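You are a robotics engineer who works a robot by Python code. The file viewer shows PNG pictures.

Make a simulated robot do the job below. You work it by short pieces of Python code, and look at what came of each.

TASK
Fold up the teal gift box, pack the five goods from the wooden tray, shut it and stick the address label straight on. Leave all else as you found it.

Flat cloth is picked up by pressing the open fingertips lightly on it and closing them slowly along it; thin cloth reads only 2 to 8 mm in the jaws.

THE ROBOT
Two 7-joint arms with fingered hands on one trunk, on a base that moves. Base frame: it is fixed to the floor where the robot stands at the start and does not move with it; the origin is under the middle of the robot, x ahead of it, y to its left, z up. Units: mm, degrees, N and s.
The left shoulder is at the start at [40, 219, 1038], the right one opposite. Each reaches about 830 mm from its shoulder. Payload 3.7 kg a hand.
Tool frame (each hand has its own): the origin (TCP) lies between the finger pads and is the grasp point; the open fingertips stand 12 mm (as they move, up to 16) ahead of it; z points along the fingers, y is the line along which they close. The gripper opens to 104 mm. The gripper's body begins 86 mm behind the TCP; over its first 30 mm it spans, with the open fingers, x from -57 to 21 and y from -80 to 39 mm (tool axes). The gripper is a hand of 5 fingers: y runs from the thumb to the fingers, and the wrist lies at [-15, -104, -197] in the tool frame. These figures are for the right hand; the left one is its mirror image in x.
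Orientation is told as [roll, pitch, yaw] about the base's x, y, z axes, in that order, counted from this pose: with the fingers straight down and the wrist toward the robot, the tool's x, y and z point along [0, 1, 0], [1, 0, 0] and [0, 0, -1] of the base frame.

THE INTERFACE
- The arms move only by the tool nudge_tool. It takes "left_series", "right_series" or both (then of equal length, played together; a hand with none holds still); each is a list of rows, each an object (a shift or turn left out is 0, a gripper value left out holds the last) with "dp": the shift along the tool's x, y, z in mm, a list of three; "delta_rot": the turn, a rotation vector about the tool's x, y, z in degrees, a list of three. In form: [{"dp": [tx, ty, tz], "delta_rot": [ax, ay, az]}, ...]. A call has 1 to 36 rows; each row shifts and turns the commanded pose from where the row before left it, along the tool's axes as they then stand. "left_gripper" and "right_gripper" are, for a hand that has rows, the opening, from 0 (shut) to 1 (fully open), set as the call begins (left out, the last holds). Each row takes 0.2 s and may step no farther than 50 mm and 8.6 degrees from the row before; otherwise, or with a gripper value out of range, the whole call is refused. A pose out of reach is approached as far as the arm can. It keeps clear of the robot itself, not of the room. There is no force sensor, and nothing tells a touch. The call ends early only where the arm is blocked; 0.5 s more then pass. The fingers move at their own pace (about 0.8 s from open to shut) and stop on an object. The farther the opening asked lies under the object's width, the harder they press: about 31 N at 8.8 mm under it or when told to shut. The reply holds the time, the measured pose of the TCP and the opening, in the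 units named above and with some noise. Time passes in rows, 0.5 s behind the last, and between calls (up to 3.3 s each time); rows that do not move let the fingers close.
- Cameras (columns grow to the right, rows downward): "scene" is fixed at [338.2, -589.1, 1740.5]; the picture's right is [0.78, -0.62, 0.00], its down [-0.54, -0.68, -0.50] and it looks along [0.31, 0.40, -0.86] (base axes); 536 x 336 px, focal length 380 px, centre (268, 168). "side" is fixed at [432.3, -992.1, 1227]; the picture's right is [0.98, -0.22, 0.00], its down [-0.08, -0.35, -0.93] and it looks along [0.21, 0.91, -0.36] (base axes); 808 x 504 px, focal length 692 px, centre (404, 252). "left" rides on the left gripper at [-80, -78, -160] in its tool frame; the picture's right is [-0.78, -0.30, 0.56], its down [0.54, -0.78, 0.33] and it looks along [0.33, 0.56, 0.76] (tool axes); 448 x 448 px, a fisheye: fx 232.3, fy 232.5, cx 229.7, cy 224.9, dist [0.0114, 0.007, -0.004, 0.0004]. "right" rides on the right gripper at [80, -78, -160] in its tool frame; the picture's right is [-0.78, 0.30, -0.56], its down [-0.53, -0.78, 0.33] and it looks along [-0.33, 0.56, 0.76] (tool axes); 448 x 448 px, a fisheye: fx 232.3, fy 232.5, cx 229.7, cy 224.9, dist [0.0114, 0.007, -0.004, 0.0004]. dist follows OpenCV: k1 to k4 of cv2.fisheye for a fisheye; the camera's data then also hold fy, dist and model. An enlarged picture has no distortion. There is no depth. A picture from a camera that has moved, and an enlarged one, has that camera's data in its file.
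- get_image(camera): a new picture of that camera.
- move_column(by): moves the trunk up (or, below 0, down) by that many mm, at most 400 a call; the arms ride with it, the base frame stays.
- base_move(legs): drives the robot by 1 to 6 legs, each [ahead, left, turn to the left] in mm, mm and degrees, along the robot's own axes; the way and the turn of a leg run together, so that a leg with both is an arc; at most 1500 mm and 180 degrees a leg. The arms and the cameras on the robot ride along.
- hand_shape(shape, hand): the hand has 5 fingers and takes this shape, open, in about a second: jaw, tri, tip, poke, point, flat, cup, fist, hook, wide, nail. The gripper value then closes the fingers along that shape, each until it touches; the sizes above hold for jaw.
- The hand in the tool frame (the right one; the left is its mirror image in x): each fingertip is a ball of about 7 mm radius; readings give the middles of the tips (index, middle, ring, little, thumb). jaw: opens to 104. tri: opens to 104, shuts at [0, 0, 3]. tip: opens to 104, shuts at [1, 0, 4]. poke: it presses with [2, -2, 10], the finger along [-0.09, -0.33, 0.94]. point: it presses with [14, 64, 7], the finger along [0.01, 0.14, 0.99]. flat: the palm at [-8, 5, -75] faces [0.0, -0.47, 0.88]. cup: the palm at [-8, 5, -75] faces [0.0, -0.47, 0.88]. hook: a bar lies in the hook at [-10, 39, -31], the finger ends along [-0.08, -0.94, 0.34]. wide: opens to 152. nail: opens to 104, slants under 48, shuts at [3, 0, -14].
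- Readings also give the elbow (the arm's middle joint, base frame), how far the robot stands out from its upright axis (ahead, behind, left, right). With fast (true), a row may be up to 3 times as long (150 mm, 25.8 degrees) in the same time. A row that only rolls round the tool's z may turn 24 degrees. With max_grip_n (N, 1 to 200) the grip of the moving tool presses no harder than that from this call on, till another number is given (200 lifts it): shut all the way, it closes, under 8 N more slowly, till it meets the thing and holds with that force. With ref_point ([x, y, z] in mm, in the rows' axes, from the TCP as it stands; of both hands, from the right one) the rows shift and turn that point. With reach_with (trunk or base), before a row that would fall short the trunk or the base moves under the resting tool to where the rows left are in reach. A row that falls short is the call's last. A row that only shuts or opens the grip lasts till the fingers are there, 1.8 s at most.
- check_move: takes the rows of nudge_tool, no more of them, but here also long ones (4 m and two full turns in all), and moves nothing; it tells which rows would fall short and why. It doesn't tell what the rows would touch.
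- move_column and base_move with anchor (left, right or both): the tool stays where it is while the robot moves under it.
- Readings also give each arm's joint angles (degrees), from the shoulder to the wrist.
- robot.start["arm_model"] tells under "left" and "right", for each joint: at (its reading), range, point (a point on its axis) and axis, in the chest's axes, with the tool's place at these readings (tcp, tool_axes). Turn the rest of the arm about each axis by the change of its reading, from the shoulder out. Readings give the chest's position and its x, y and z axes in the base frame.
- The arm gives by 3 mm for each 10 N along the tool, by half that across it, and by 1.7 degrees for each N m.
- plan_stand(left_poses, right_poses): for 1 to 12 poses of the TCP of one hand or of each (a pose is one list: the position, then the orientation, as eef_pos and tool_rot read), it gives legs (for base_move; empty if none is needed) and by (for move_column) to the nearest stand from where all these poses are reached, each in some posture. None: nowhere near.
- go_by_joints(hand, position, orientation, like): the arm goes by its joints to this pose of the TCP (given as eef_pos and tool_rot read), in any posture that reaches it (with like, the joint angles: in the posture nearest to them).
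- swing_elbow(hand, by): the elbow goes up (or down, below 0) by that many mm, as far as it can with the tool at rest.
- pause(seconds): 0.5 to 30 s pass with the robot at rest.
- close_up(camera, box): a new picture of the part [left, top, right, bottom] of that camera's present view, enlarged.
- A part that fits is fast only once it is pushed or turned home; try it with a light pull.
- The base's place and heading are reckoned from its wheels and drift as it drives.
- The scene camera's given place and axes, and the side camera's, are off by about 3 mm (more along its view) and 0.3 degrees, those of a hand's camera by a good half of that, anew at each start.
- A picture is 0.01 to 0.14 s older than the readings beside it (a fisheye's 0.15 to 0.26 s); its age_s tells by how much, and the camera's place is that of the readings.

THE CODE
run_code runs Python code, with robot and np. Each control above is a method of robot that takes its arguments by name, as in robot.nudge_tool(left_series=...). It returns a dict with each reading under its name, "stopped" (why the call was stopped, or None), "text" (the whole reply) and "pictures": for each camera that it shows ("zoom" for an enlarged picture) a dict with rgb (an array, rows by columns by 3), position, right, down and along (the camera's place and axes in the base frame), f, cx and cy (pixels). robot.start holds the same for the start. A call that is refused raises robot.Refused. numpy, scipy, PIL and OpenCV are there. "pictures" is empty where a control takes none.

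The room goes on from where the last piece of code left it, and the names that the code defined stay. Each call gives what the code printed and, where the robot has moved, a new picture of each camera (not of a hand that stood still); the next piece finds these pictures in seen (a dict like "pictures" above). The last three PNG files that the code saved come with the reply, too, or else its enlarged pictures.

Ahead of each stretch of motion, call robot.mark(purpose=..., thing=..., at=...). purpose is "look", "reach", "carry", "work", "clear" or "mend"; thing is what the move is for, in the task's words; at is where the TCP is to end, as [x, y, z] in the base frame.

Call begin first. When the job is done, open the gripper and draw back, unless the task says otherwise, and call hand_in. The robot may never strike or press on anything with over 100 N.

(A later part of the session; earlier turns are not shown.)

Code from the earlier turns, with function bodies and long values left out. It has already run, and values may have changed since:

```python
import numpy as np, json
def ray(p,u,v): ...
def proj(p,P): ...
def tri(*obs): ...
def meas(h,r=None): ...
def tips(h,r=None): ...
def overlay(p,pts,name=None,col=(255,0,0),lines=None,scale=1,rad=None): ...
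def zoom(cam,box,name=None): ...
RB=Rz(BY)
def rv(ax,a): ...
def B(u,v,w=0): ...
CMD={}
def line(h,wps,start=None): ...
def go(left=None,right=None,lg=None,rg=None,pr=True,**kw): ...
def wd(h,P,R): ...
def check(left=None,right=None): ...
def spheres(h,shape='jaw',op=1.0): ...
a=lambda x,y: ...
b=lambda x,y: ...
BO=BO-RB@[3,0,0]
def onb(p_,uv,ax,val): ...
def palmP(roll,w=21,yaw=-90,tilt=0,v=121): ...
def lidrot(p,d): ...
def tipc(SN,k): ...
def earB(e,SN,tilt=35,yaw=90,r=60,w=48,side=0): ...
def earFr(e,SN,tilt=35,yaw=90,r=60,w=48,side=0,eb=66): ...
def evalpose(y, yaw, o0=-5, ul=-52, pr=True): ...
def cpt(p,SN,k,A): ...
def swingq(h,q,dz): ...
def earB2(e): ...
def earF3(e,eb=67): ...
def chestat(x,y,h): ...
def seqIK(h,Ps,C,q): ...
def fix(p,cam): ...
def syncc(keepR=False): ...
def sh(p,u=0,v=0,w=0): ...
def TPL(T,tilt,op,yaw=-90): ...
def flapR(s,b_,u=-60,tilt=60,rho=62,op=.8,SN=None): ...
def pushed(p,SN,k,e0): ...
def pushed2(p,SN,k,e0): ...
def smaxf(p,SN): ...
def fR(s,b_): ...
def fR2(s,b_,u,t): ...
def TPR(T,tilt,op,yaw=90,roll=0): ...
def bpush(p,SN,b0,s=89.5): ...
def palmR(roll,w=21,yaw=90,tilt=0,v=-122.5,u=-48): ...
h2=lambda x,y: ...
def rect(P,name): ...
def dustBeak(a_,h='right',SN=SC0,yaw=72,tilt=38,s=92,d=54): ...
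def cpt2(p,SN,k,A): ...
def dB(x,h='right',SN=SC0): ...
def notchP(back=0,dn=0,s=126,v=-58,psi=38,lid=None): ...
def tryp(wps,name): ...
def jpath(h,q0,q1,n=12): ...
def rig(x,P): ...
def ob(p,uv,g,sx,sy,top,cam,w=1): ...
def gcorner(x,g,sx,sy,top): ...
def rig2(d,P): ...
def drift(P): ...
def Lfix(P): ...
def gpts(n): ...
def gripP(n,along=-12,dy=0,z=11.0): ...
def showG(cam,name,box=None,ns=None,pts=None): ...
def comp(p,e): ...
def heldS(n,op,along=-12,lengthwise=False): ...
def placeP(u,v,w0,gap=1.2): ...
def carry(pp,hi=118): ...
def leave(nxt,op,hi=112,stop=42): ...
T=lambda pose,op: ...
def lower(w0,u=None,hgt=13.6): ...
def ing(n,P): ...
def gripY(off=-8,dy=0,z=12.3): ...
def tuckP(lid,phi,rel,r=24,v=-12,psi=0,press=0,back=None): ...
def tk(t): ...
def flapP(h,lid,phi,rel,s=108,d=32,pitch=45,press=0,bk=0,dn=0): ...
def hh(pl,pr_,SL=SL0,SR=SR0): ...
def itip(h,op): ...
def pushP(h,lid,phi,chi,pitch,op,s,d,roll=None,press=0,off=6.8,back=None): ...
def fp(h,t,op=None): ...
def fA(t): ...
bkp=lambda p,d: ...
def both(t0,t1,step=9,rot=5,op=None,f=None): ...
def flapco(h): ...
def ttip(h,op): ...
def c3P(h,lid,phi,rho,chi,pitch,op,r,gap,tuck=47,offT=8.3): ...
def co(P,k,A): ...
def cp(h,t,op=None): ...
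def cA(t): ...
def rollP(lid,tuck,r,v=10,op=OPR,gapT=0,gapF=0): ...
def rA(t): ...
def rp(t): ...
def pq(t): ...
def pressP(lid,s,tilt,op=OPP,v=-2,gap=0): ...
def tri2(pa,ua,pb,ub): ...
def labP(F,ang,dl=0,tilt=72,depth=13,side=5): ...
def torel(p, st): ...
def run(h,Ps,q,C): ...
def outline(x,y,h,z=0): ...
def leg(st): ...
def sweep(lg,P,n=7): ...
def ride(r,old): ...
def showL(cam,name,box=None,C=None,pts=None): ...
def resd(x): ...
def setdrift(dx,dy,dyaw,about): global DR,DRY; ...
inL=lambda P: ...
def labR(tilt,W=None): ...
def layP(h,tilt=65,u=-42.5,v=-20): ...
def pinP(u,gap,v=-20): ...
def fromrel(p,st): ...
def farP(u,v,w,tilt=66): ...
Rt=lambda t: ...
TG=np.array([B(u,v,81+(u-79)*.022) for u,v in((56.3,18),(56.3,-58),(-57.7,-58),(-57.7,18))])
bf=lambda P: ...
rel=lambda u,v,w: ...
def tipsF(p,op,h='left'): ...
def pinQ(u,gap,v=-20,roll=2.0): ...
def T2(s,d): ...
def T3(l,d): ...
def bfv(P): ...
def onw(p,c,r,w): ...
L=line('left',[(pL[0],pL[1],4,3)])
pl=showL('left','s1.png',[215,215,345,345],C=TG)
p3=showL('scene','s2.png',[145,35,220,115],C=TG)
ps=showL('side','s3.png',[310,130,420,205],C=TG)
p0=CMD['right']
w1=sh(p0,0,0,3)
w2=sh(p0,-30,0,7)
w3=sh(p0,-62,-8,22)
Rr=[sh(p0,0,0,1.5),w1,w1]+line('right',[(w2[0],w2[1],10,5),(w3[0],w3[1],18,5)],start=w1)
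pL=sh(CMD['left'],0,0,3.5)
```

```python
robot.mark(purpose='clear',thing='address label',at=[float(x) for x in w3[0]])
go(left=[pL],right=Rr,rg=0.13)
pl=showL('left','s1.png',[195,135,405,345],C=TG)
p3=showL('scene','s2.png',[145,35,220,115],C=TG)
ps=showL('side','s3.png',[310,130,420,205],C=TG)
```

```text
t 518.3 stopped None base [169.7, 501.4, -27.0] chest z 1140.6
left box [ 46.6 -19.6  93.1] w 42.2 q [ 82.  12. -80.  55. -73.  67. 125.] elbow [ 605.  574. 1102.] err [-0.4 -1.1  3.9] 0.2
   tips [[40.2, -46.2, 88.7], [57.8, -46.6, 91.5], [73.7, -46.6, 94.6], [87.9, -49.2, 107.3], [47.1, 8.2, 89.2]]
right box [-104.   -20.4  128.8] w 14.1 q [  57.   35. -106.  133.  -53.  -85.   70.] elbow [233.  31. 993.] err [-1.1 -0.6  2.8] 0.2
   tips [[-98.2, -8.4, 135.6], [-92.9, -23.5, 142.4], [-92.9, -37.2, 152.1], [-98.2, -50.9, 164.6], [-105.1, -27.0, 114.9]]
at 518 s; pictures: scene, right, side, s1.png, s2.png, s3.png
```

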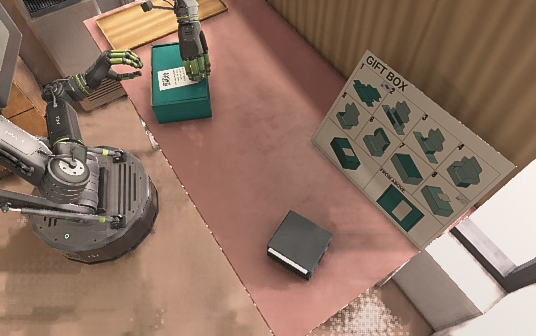

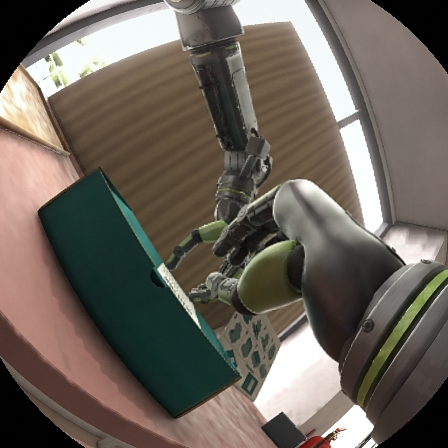

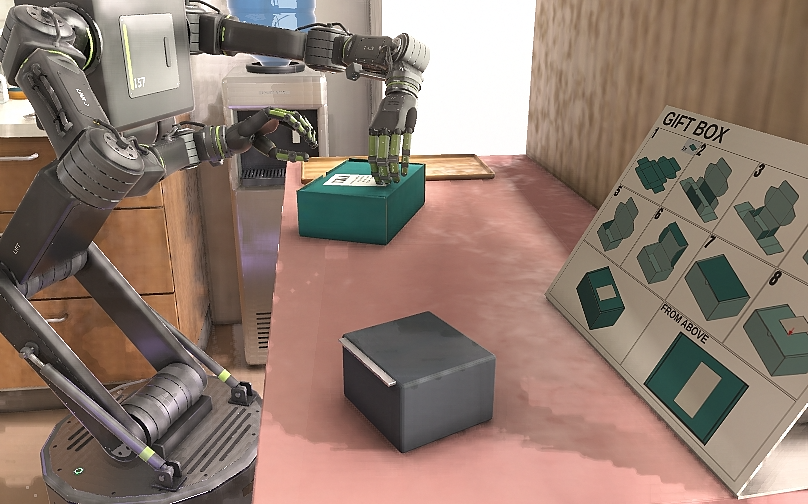

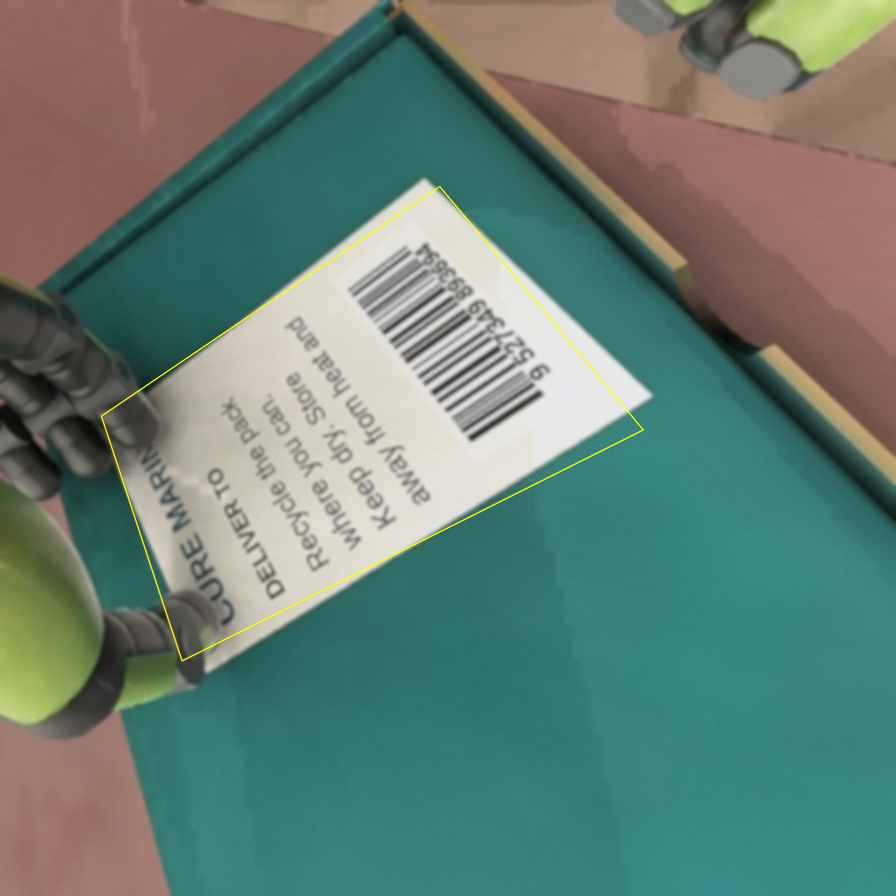

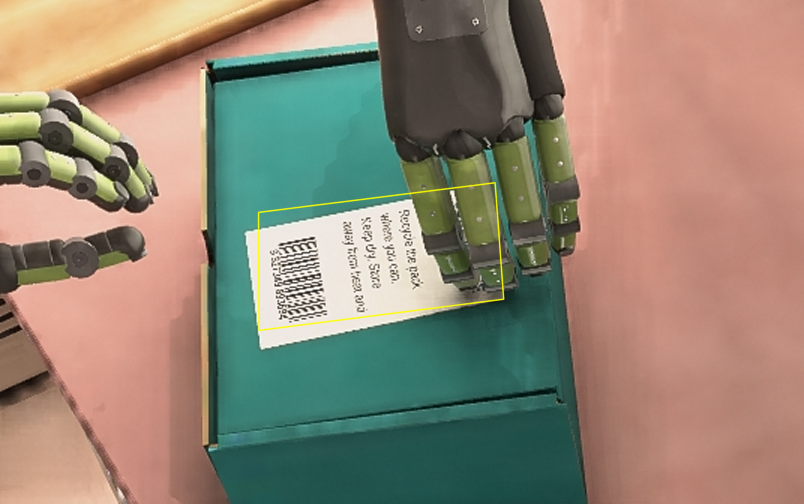

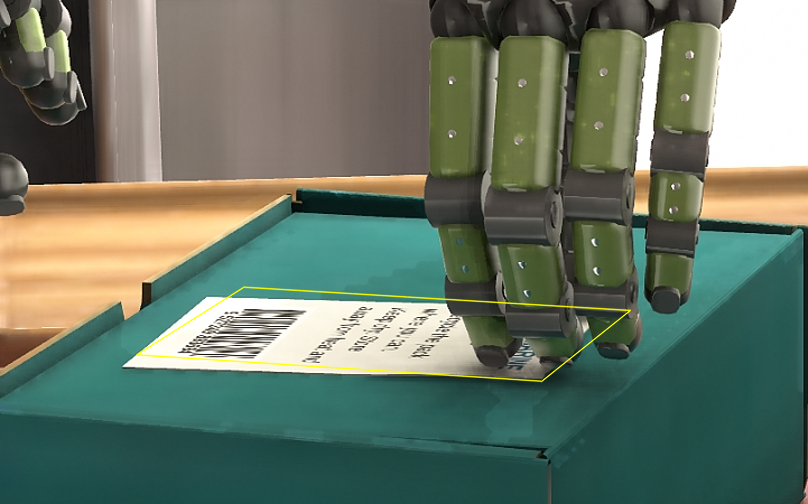

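```python
NL=tri((p3,*a(246,231)),(ps,207,297));NR=tri((p3,*a(261,349)),(ps,122,367))
print(np.round(bfv(NL[0]),1),NL[1],np.round(bfv(NR[0]),1),NR[1])
NL2=tri((pl,*b(653,396)),(ps,207,297));NR2=tri((pl,*b(425,179)),(ps,122,367))
print(np.round(bfv(NL2[0]),1),NL2[1],np.round(bfv(NR2[0]),1),NR2[1])
for n,q in [('NL',(653,396)),('NR',(425,179)),('FL',(205,672)),('Lmid',(428,537)),('Rmid',(160,380))]:
    print(n,onw(pl,*b(*q),80),onw(pl,*b(*q),82))
for n,q in [('front rim a',(415,10)),('front rim b',(690,262)),('front rim c',(776,345)),('front rim d',(896,462))]:
    print(n,onw(pl,*b(*q),81))
z=zoom('scene',[155,58,200,92],'s1.png')
z2=zoom('side',[320,165,400,195],'s2.png')
```

```text
[-63.9   7.   77.3] [0.3, 0.3] [-56.8 -69.4  77.6] [0.1, 0.1]
[-64.7  11.9  75.6] [1.5, 1.5] [-57.6 -64.7  75.8] [1.3, 1.3]
NL [-62.6  13.8  80. ] [-62.4  14.3  82. ]
NR [-56. -61.  80.] [-55.8 -59.5  82. ]
FL [51.3 22.8 80. ] [50.3 23.3 82. ]
Lmid [-11.5  18.2  80. ] [-11.9  18.8  82. ]
Rmid [ 33.6 -56.7  80. ] [ 32.7 -55.3  82. ]
front rim a [ -81.3 -110.3   81. ]
front rim b [-83.3  -5.8  81. ]
front rim c [-83.2  16.1  81. ]
front rim d [-82.9  41.3  81. ]
at 518 s; pictures: s1.png, s2.png
```

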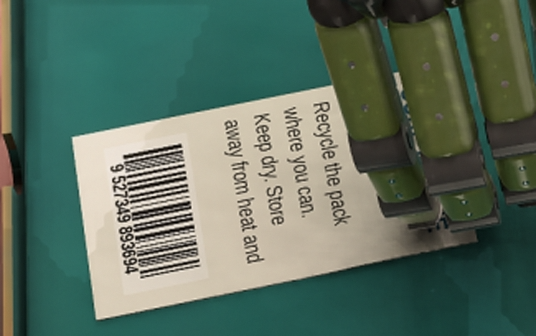

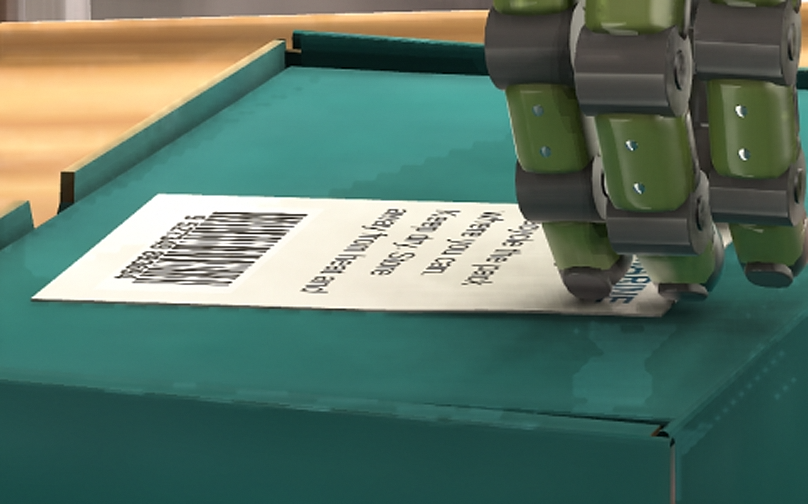

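```python
pl=showL('left','s1.png',[215,215,345,345],C=TG)
z=zoom('left',[225,235,285,295],'s2.png')
z=zoom('side',[355,170,395,195],'s3.png')
```

```text
at 518 s; pictures: s1.png, s2.png, s3.png
```

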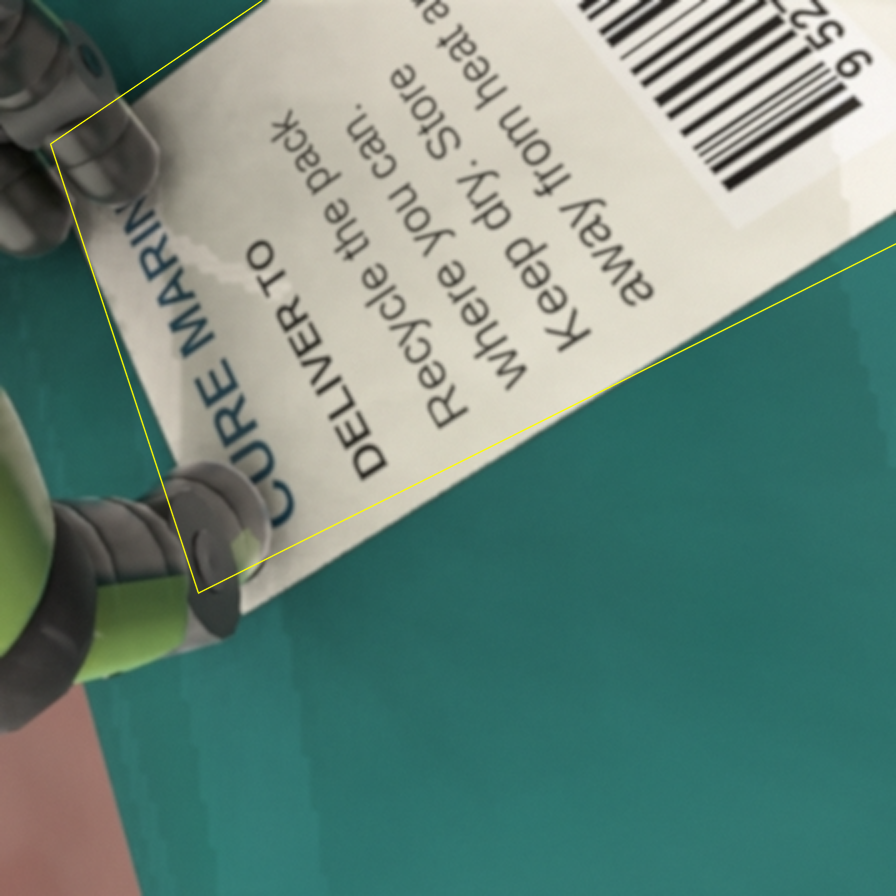

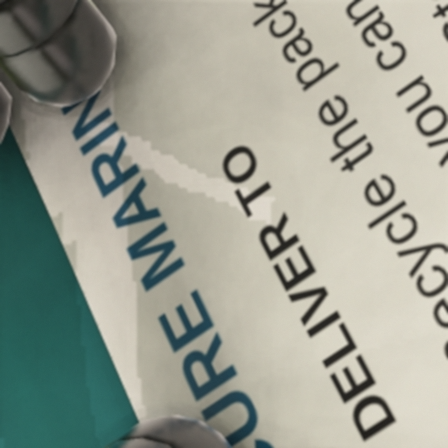

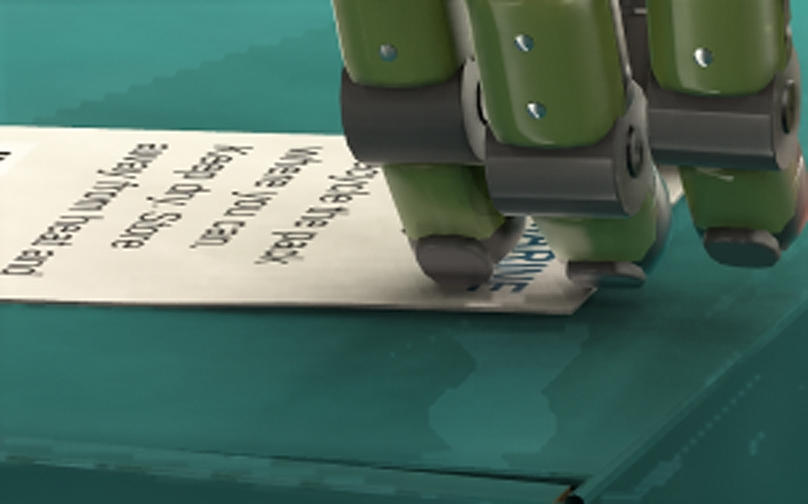

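```python
def rotabout(pose,uv,deg):
    c=B(uv[0],uv[1],80);Rz=rv([0,0,1],deg)
    return (c+Rz@(pose[0]-c),Rz@pose[1])
p0=sh(CMD['left'],0,0,1.2)
L=[rotabout(p0,(45,-46),-5.5*k/4) for k in range(1,5)]
robot.mark(purpose='work',thing='address label',at=[float(x) for x in L[-1][0]])
go(left=L+[L[-1]])
pl=showL('left','s1.png',[195,135,405,345],C=TG)
p3=showL('scene','s2.png',[145,35,220,115],C=TG)
ps=showL('side','s3.png',[310,130,420,205],C=TG)
```

```text
t 519.7 stopped None base [169.7, 501.4, -27.0] chest z 1140.9
left box [ 49.1 -21.1  94. ] w 40.7 q [ 82.   8. -78.  49. -71.  72. 117.] elbow [ 597.  556. 1103.] err [-0.6 -2.3  3.6] 0.4
   tips [[40.2, -47.0, 89.5], [58.2, -48.8, 90.8], [73.6, -50.6, 95.3], [87.4, -54.5, 108.0], [51.1, 8.7, 90.8]]
right box [-104.2  -21.   128.9] w 14.1 q [  57.   35. -106.  134.  -53.  -85.   70.] elbow [233.  31. 993.] err [-1.3 -1.2  2.9] 0.2
   tips [[-98.5, -9.0, 135.7], [-93.1, -24.1, 142.5], [-93.2, -37.8, 152.2], [-98.5, -51.5, 164.7], [-105.3, -27.5, 115.0]]
at 520 s; pictures: scene, left, side, s1.png, s2.png, s3.png
```

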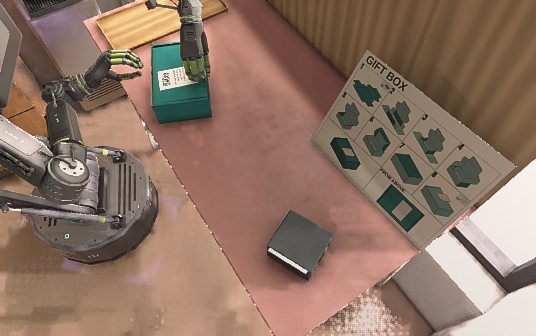

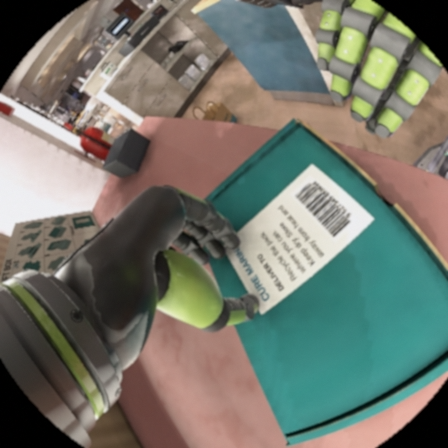

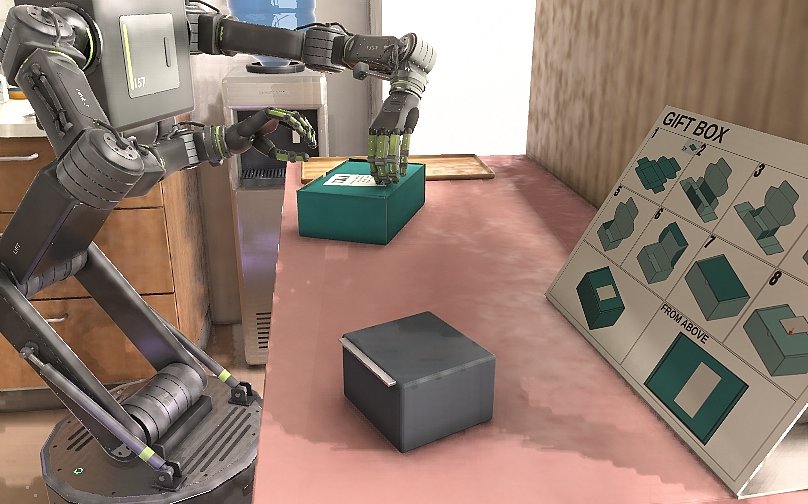

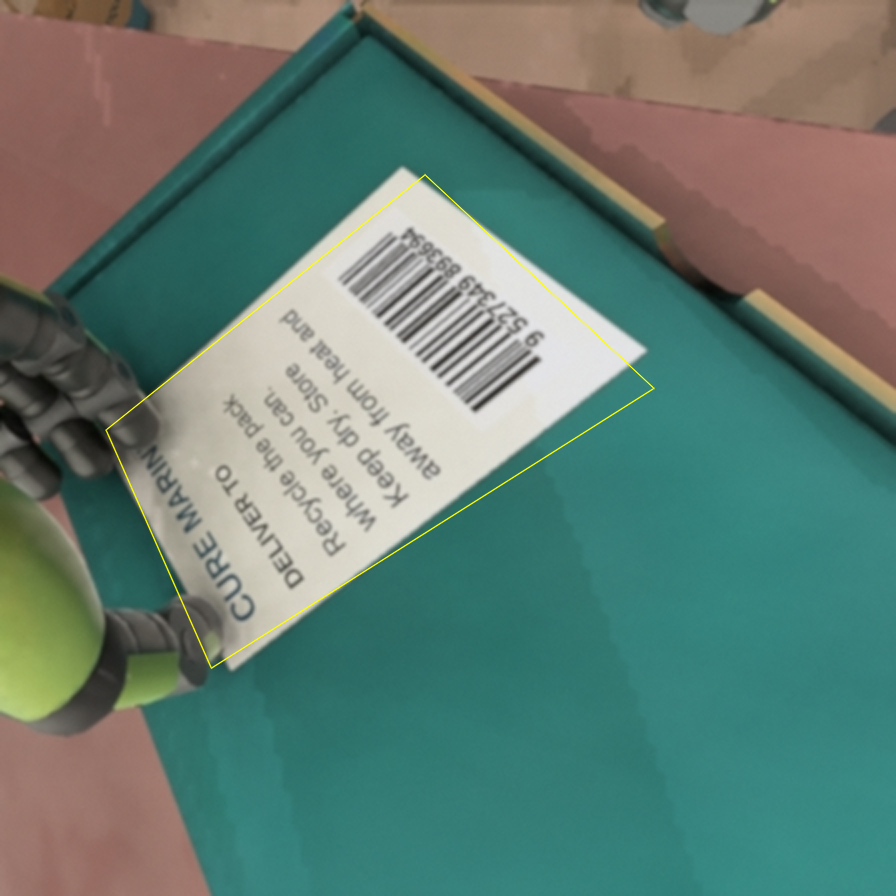

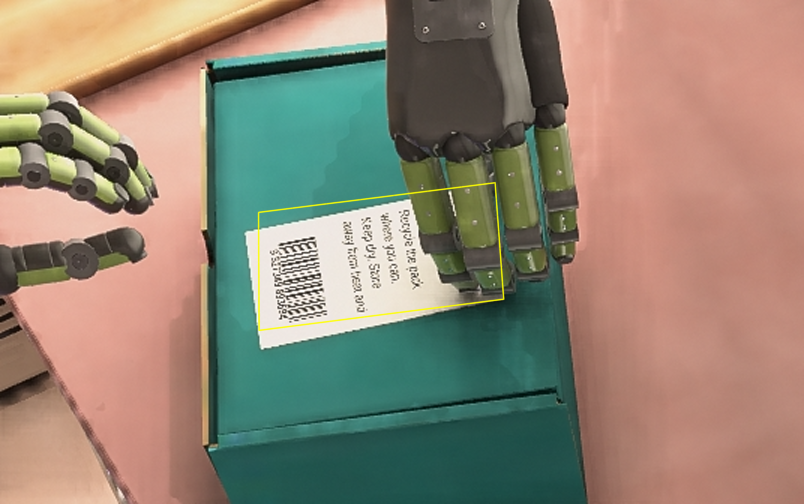

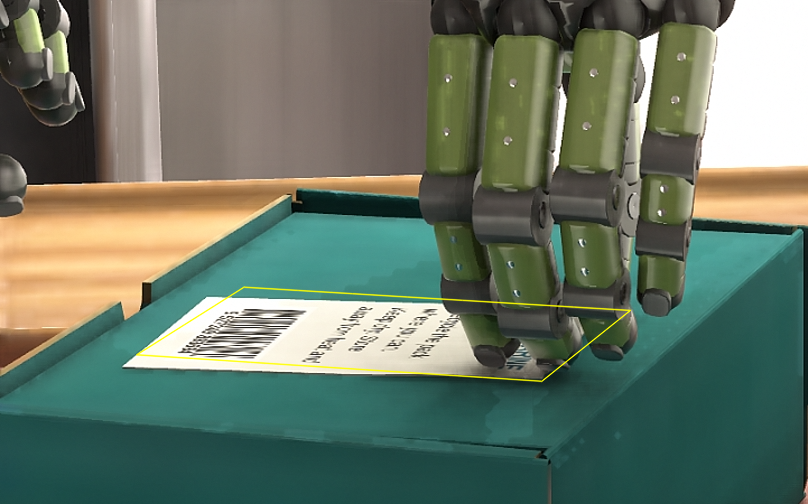

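```python
z1=zoom('side',[318,168,358,193],'s1.png')
z2=zoom('side',[345,168,385,193],'s2.png')
z3=zoom('right',[140,240,220,320],'s3.png')
```

```text
at 520 s; pictures: s1.png, s2.png, s3.png
```

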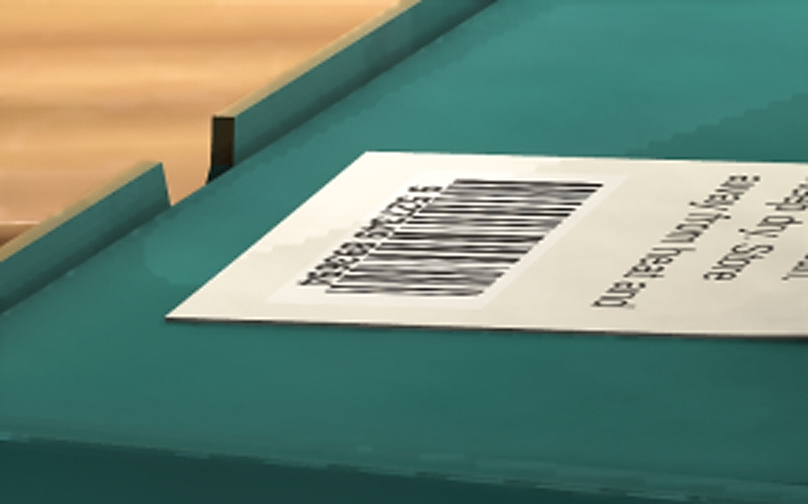

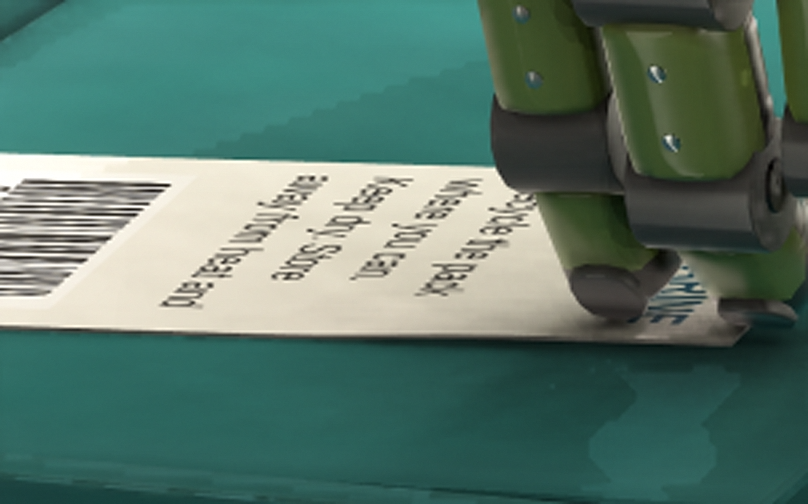

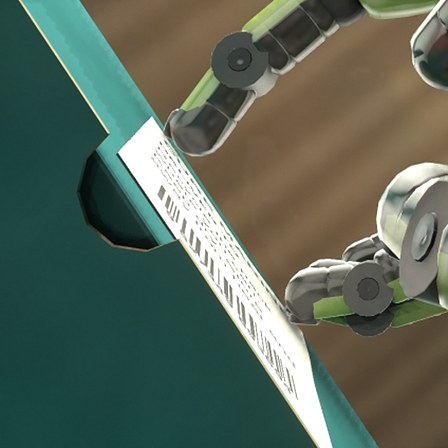

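```python
import cv2
from scipy import ndimage as ndi
def lidw(u): return 77.3+(u+60)*(81-77.3)/139
def topview(p,ur,vr,s=4,wf=lidw):
    us=np.arange(ur[0],ur[1],1/s);vs=np.arange(vr[1],vr[0],-1/s)
    U,V=np.meshgrid(us,vs);W=wf(U)
    P=BO+np.stack([U,V,W],-1)@RB.T
    d=P-np.array(p['position']);x=d@np.array(p['right']);y=d@np.array(p['down']);z=d@np.array(p['along'])
    c=(p['cx']+p['f']*x/z).astype('f4');r=(p['cy']+p['f']*y/z).astype('f4')
    return cv2.remap(np.ascontiguousarray(p['rgb']),c-0.5,r-0.5,cv2.INTER_CUBIC),us,vs
from PIL import Image
zs=zoom('scene',[145,35,220,125])
zl=zoom('left',[195,110,448,363])
for z,n in((zs,'s1.png'),(zl,'s2.png')):
    im,us,vs=topview(z,(-100,100),(-135,135),3.5)
    im=im.copy()
    for u in(-80,-60,0,60,80): cv2.line(im,(int((u+100)*3.5),0),(int((u+100)*3.5),im.shape[0]),(255,255,0),1)
    for v in(-115,-60,20,115): cv2.line(im,(0,int((135-v)*3.5)),(im.shape[1],int((135-v)*3.5)),(255,255,0),1)
    Image.fromarray(im).save(n)
```

```text
at 520 s; pictures: s1.png, s2.png
```

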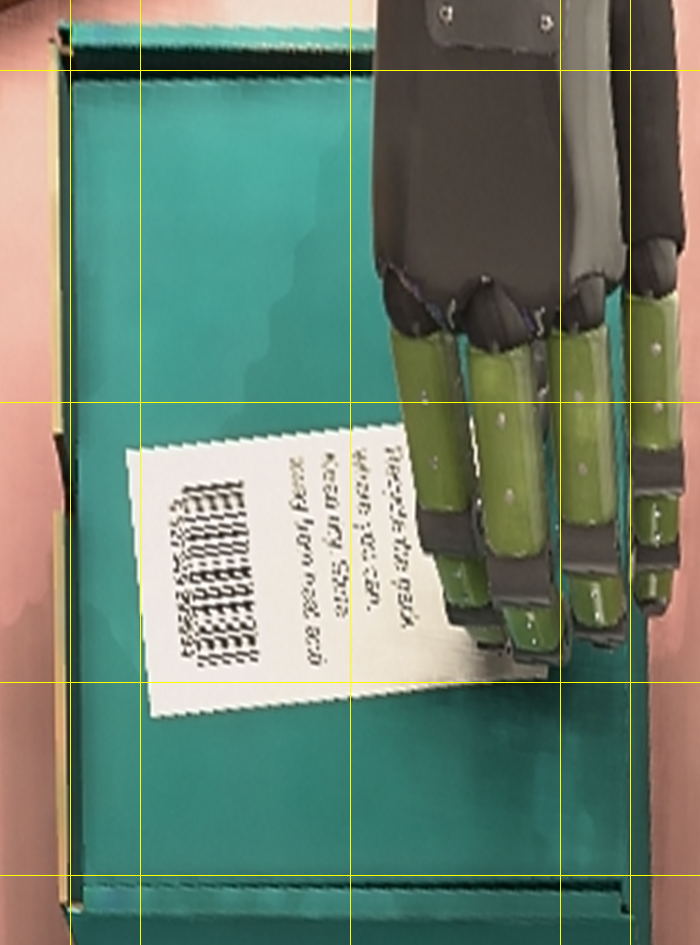

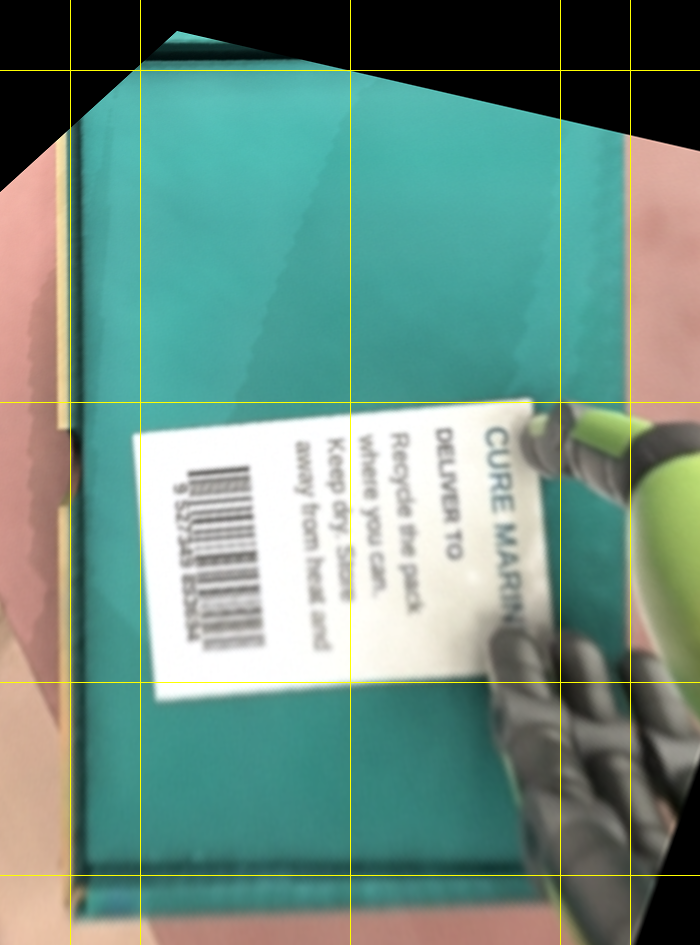

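```python
pc=CMD['left']
def tl(pose): return np.round([bfv(t) for t in tipsF(pose,0.38,'left')],1)
print(tl(pc)); print(tl(meas('left')))
Rn=rv([0,0,1],-2.5)@pinQ(0,0)[1]
for t in(-1.2,0,1.2):
    print(t,tl((B(-35,-29,92),Rn@rv([1,0,0],t)))[[0,1,2,4]].tolist())
```

```text
[[-382.5 -544.2 -736. ]
 [-366.8 -537.6 -735.7]
 [-351.5 -532.2 -731.2]
 [-338.2 -526.4 -716. ]
 [-398.1 -491.5 -735.7]]
[[-381.7 -546.4 -732.5]
 [-366.1 -539.8 -732.3]
 [-350.8 -534.3 -727.7]
 [-337.5 -528.6 -712.5]
 [-397.6 -493.9 -732. ]]
-1.2 [[-450.8, -593.0, -733.8], [-435.5, -585.6, -733.6], [-420.5, -579.3, -729.0], [-469.1, -541.3, -734.7]]
0 [[-450.8, -592.9, -734.4], [-435.4, -585.6, -734.1], [-420.5, -579.3, -729.6], [-469.1, -541.2, -734.1]]
1.2 [[-450.8, -592.9, -734.9], [-435.5, -585.5, -734.7], [-420.5, -579.3, -730.1], [-469.1, -541.2, -733.5]]
at 520 s; pictures: none, as the robot has not moved
```

```python
pc=CMD['left']
Rn=rv([0,0,1],-3.5)@pinQ(0,0)[1]@rv([1,0,0],-0.5)
pn=(B(-36,-31,91.8),Rn)
print(tipsF(pn,0.38))
up=sh(pc,-4,-1,8); ov=sh(pn,6,0,9)
L1=line('left',[(up[0],up[1],8,4),(ov[0],ov[1],26,4),(pn[0],pn[1],6,4)])
PV=(45,-48)
L2=[sh(rotabout(pn,PV,-d),0,0,dz) for d,dz in((1.1,-1.0),(2.2,-1.9),(3.4,-2.4),(4.6,-2.6),(5.8,-2.6))]
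print(len(L1),[np.round(bfv(p[0]),1).tolist() for p in L2])
print(tipsF(L2[-1],0.38))
SLo=spheres('left','jaw',0.38);SRo=spheres('right','jaw',0.13)
print([hh(p,CMD['right'],SLo,SRo) for p in (pn,L2[-1])])
check(left=L1+L2)
```

```text
[[-43.5, -57.4, 88.7], [-26.5, -58.5, 88.9], [-10.4, -60.4, 93.5], [4.1, -60.9, 108.7], [-34.2, -3.4, 88.5]]
7 [[-35.7, -29.4, 90.8], [-35.3, -27.9, 89.9], [-34.8, -26.2, 89.4], [-34.4, -24.6, 89.2], [-33.9, -22.9, 89.2]]
[[-44.0, -48.4, 86.1], [-27.2, -51.2, 86.3], [-11.4, -54.7, 90.9], [3.0, -56.7, 106.1], [-29.3, 4.4, 85.9]]
[(30, 'palm', 'r2'), (26, 'i0', 'rtip')]
check 12 rows: ok
at 520 s; pictures: scene, side
```

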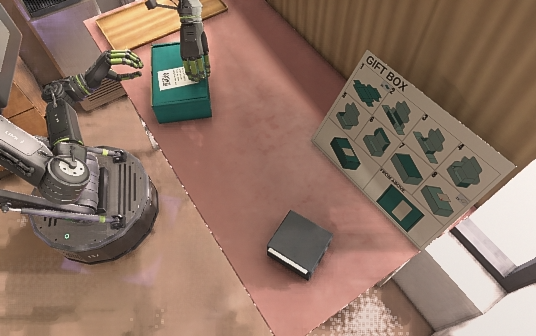

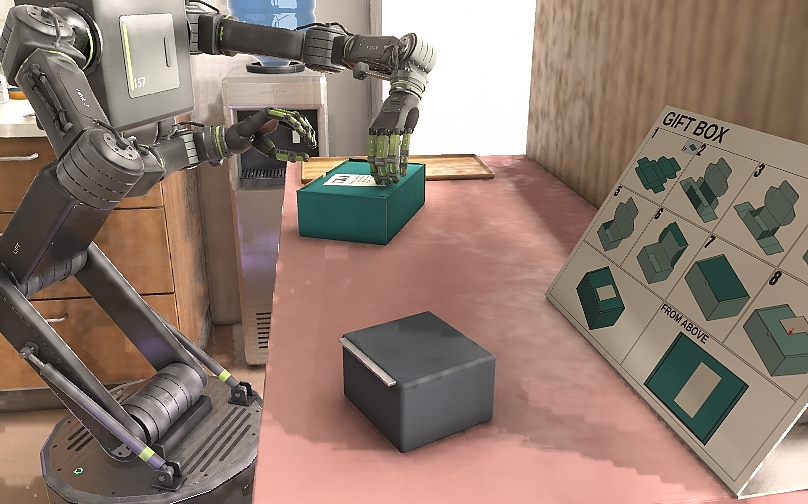

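```python
robot.mark(purpose='work',thing='address label',at=[float(x) for x in L2[-1][0]])
go(left=L1)
p3=showL('scene','s1.png',[145,35,220,115],C=TG)
ps=showL('side','s2.png',[318,160,398,200],C=TG)
z3=zoom('right',[140,240,220,320],'s3.png')
```

```text
t 521.4 stopped None base [169.7, 501.4, -27.0] chest z 1140.3
left box [-37.4 -31.1  91.9] w 38.6 q [ 81.  21. -82.  82. -77.  61. 140.] elbow [ 616.  626. 1098.] err [-1.4 -0.1  0.1] 0.2
   tips [[-45.5, -57.3, 87.7], [-27.4, -58.5, 89.0], [-12.0, -59.8, 93.5], [2.0, -63.1, 106.2], [-36.1, -3.2, 88.2]]
right box [-103.7  -20.7  128.6] w 14.1 q [  57.   35. -106.  134.  -53.  -85.   70.] elbow [233.  31. 993.] err [-0.8 -0.9  2.6] 0.2
   tips [[-98.0, -8.7, 135.4], [-92.6, -23.8, 142.2], [-92.6, -37.5, 151.9], [-97.9, -51.2, 164.4], [-104.8, -27.3, 114.7]]
at 521 s; pictures: scene, left, side, s1.png, s2.png, s3.png
```

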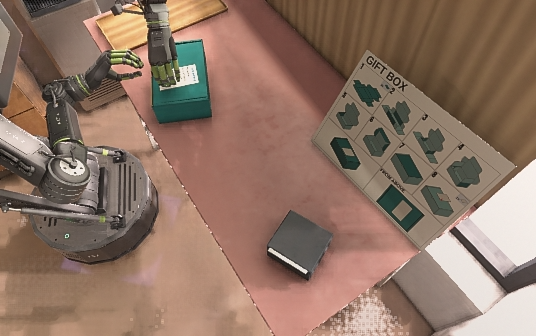

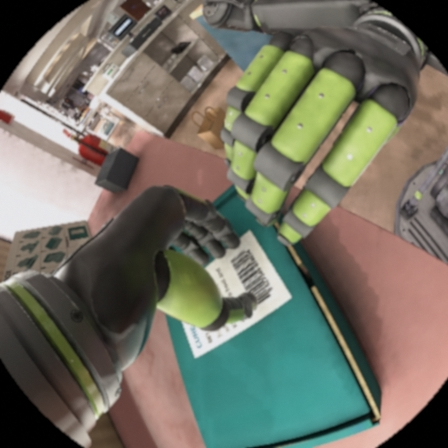

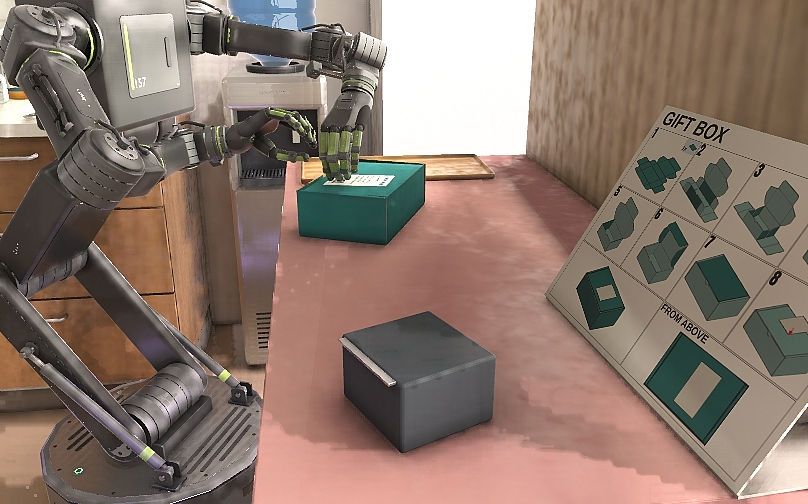

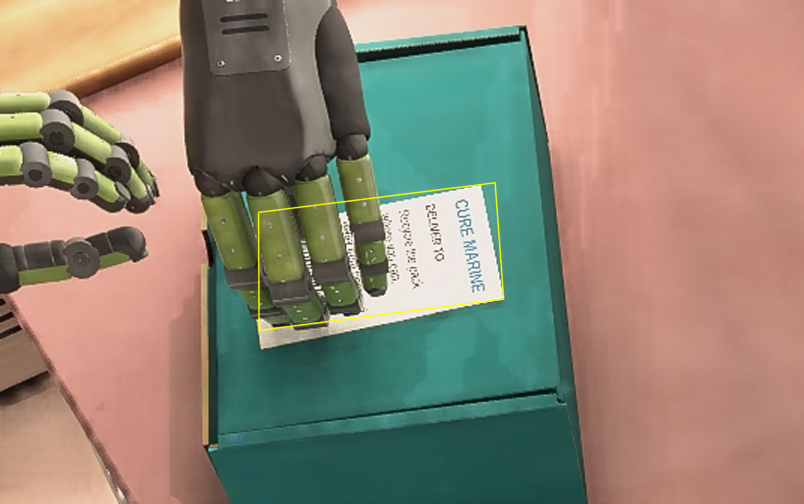

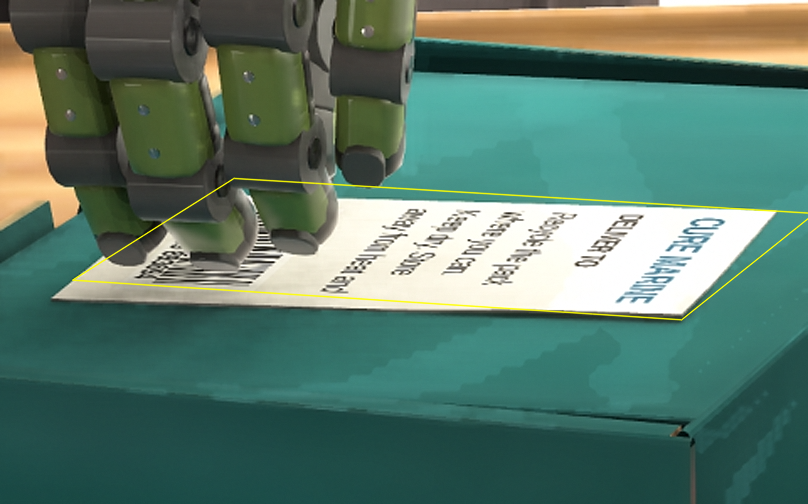

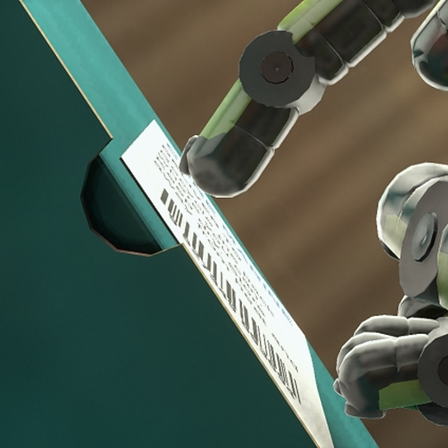

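```python
T=tips('left')
pts=[T[0],T[4],B(-45.5,-57.3,77.7),B(-36,-3.2,78),B(-63.5,9,77.3),B(51.5,21,80.3),B(56.5,-57,80.4)]
z3=zoom('right',[145,245,225,325])
overlay(z3,pts,'s1.png',scale=2,rad=6)
print([np.round(np.array(proj(z3,p))*2).tolist() for p in pts])
zz=zoom('side',[322,168,352,188]);overlay(zz,pts[:4],'s2.png',scale=1,rad=6)
print(z3['f']*2/np.linalg.norm(T[4]-np.array(z3['position'])))
```

```text
[[[664.0, 753.0]], [[378.0, 313.0]], [[583.0, 817.0]], [[296.0, 370.0]], [[201.0, 282.0]], [[253.0, 191.0]], [[554.0, 636.0]]]
8.76814228423628
at 521 s; pictures: s1.png, s2.png
```

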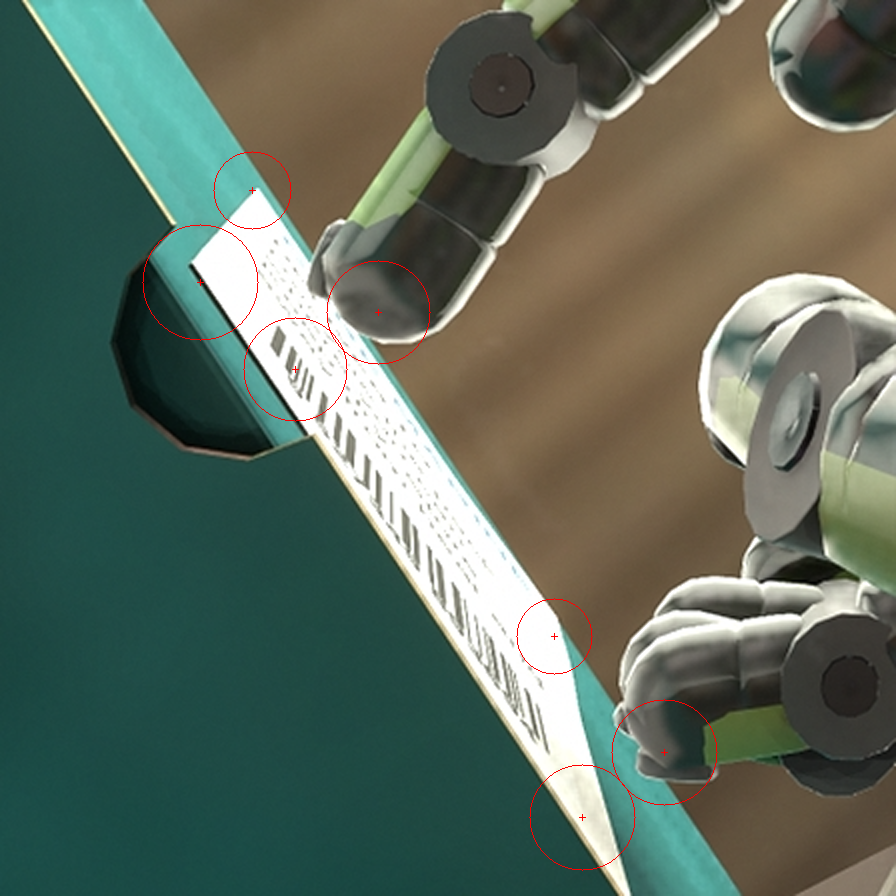

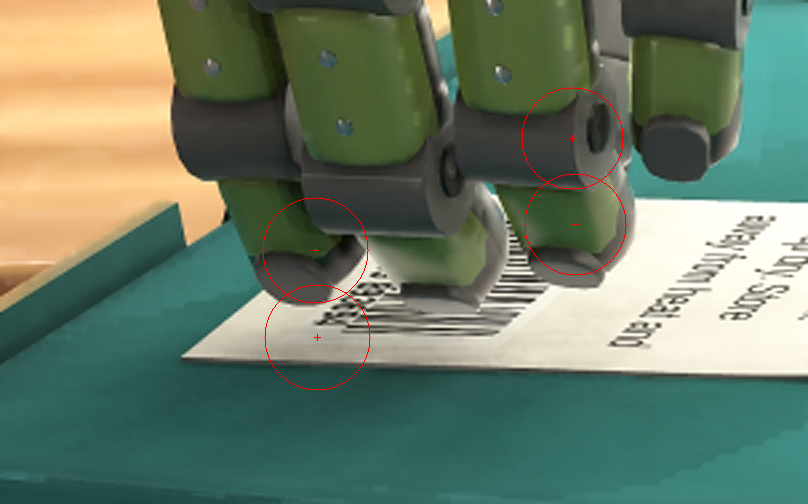

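```python
L2=[sh(rotabout(pn,PV,-d),0,0,dz) for d,dz in((0.9,-1.3),(1.9,-2.5),(3.0,-3.3),(4.2,-3.8))]
go(left=L2)
p3=showL('scene','s1.png',[145,35,220,115],C=TG)
ps=showL('side','s2.png',[318,160,398,200],C=TG)
T=tips('left');z3=zoom('right',[145,245,225,325]);overlay(z3,[T[0],T[4]],'s3.png',scale=2,rad=6)
```

```text
t 522.7 stopped None base [169.7, 501.4, -27.0] chest z 1140.5
left box [-35.3 -24.4  91.8] w 38.6 q [ 80.  21. -81.  79. -74.  64. 133.] elbow [ 614.  621. 1095.] err [-0.7  0.7  3.8] 0.2
   tips [[-45.2, -49.9, 87.6], [-27.4, -52.5, 89.0], [-12.1, -54.9, 93.5], [1.5, -59.2, 106.4], [-32.4, 0.8, 87.5]]
right box [-104.2  -20.7  128.8] w 14.1 q [  57.   35. -106.  134.  -53.  -85.   70.] elbow [233.  31. 993.] err [-1.3 -1.   2.8] 0.2
   tips [[-98.5, -8.7, 135.6], [-93.2, -23.9, 142.4], [-93.2, -37.6, 152.1], [-98.5, -51.2, 164.6], [-105.3, -27.3, 114.9]]
at 523 s; pictures: scene, left, side, s1.png, s2.png, s3.png
```

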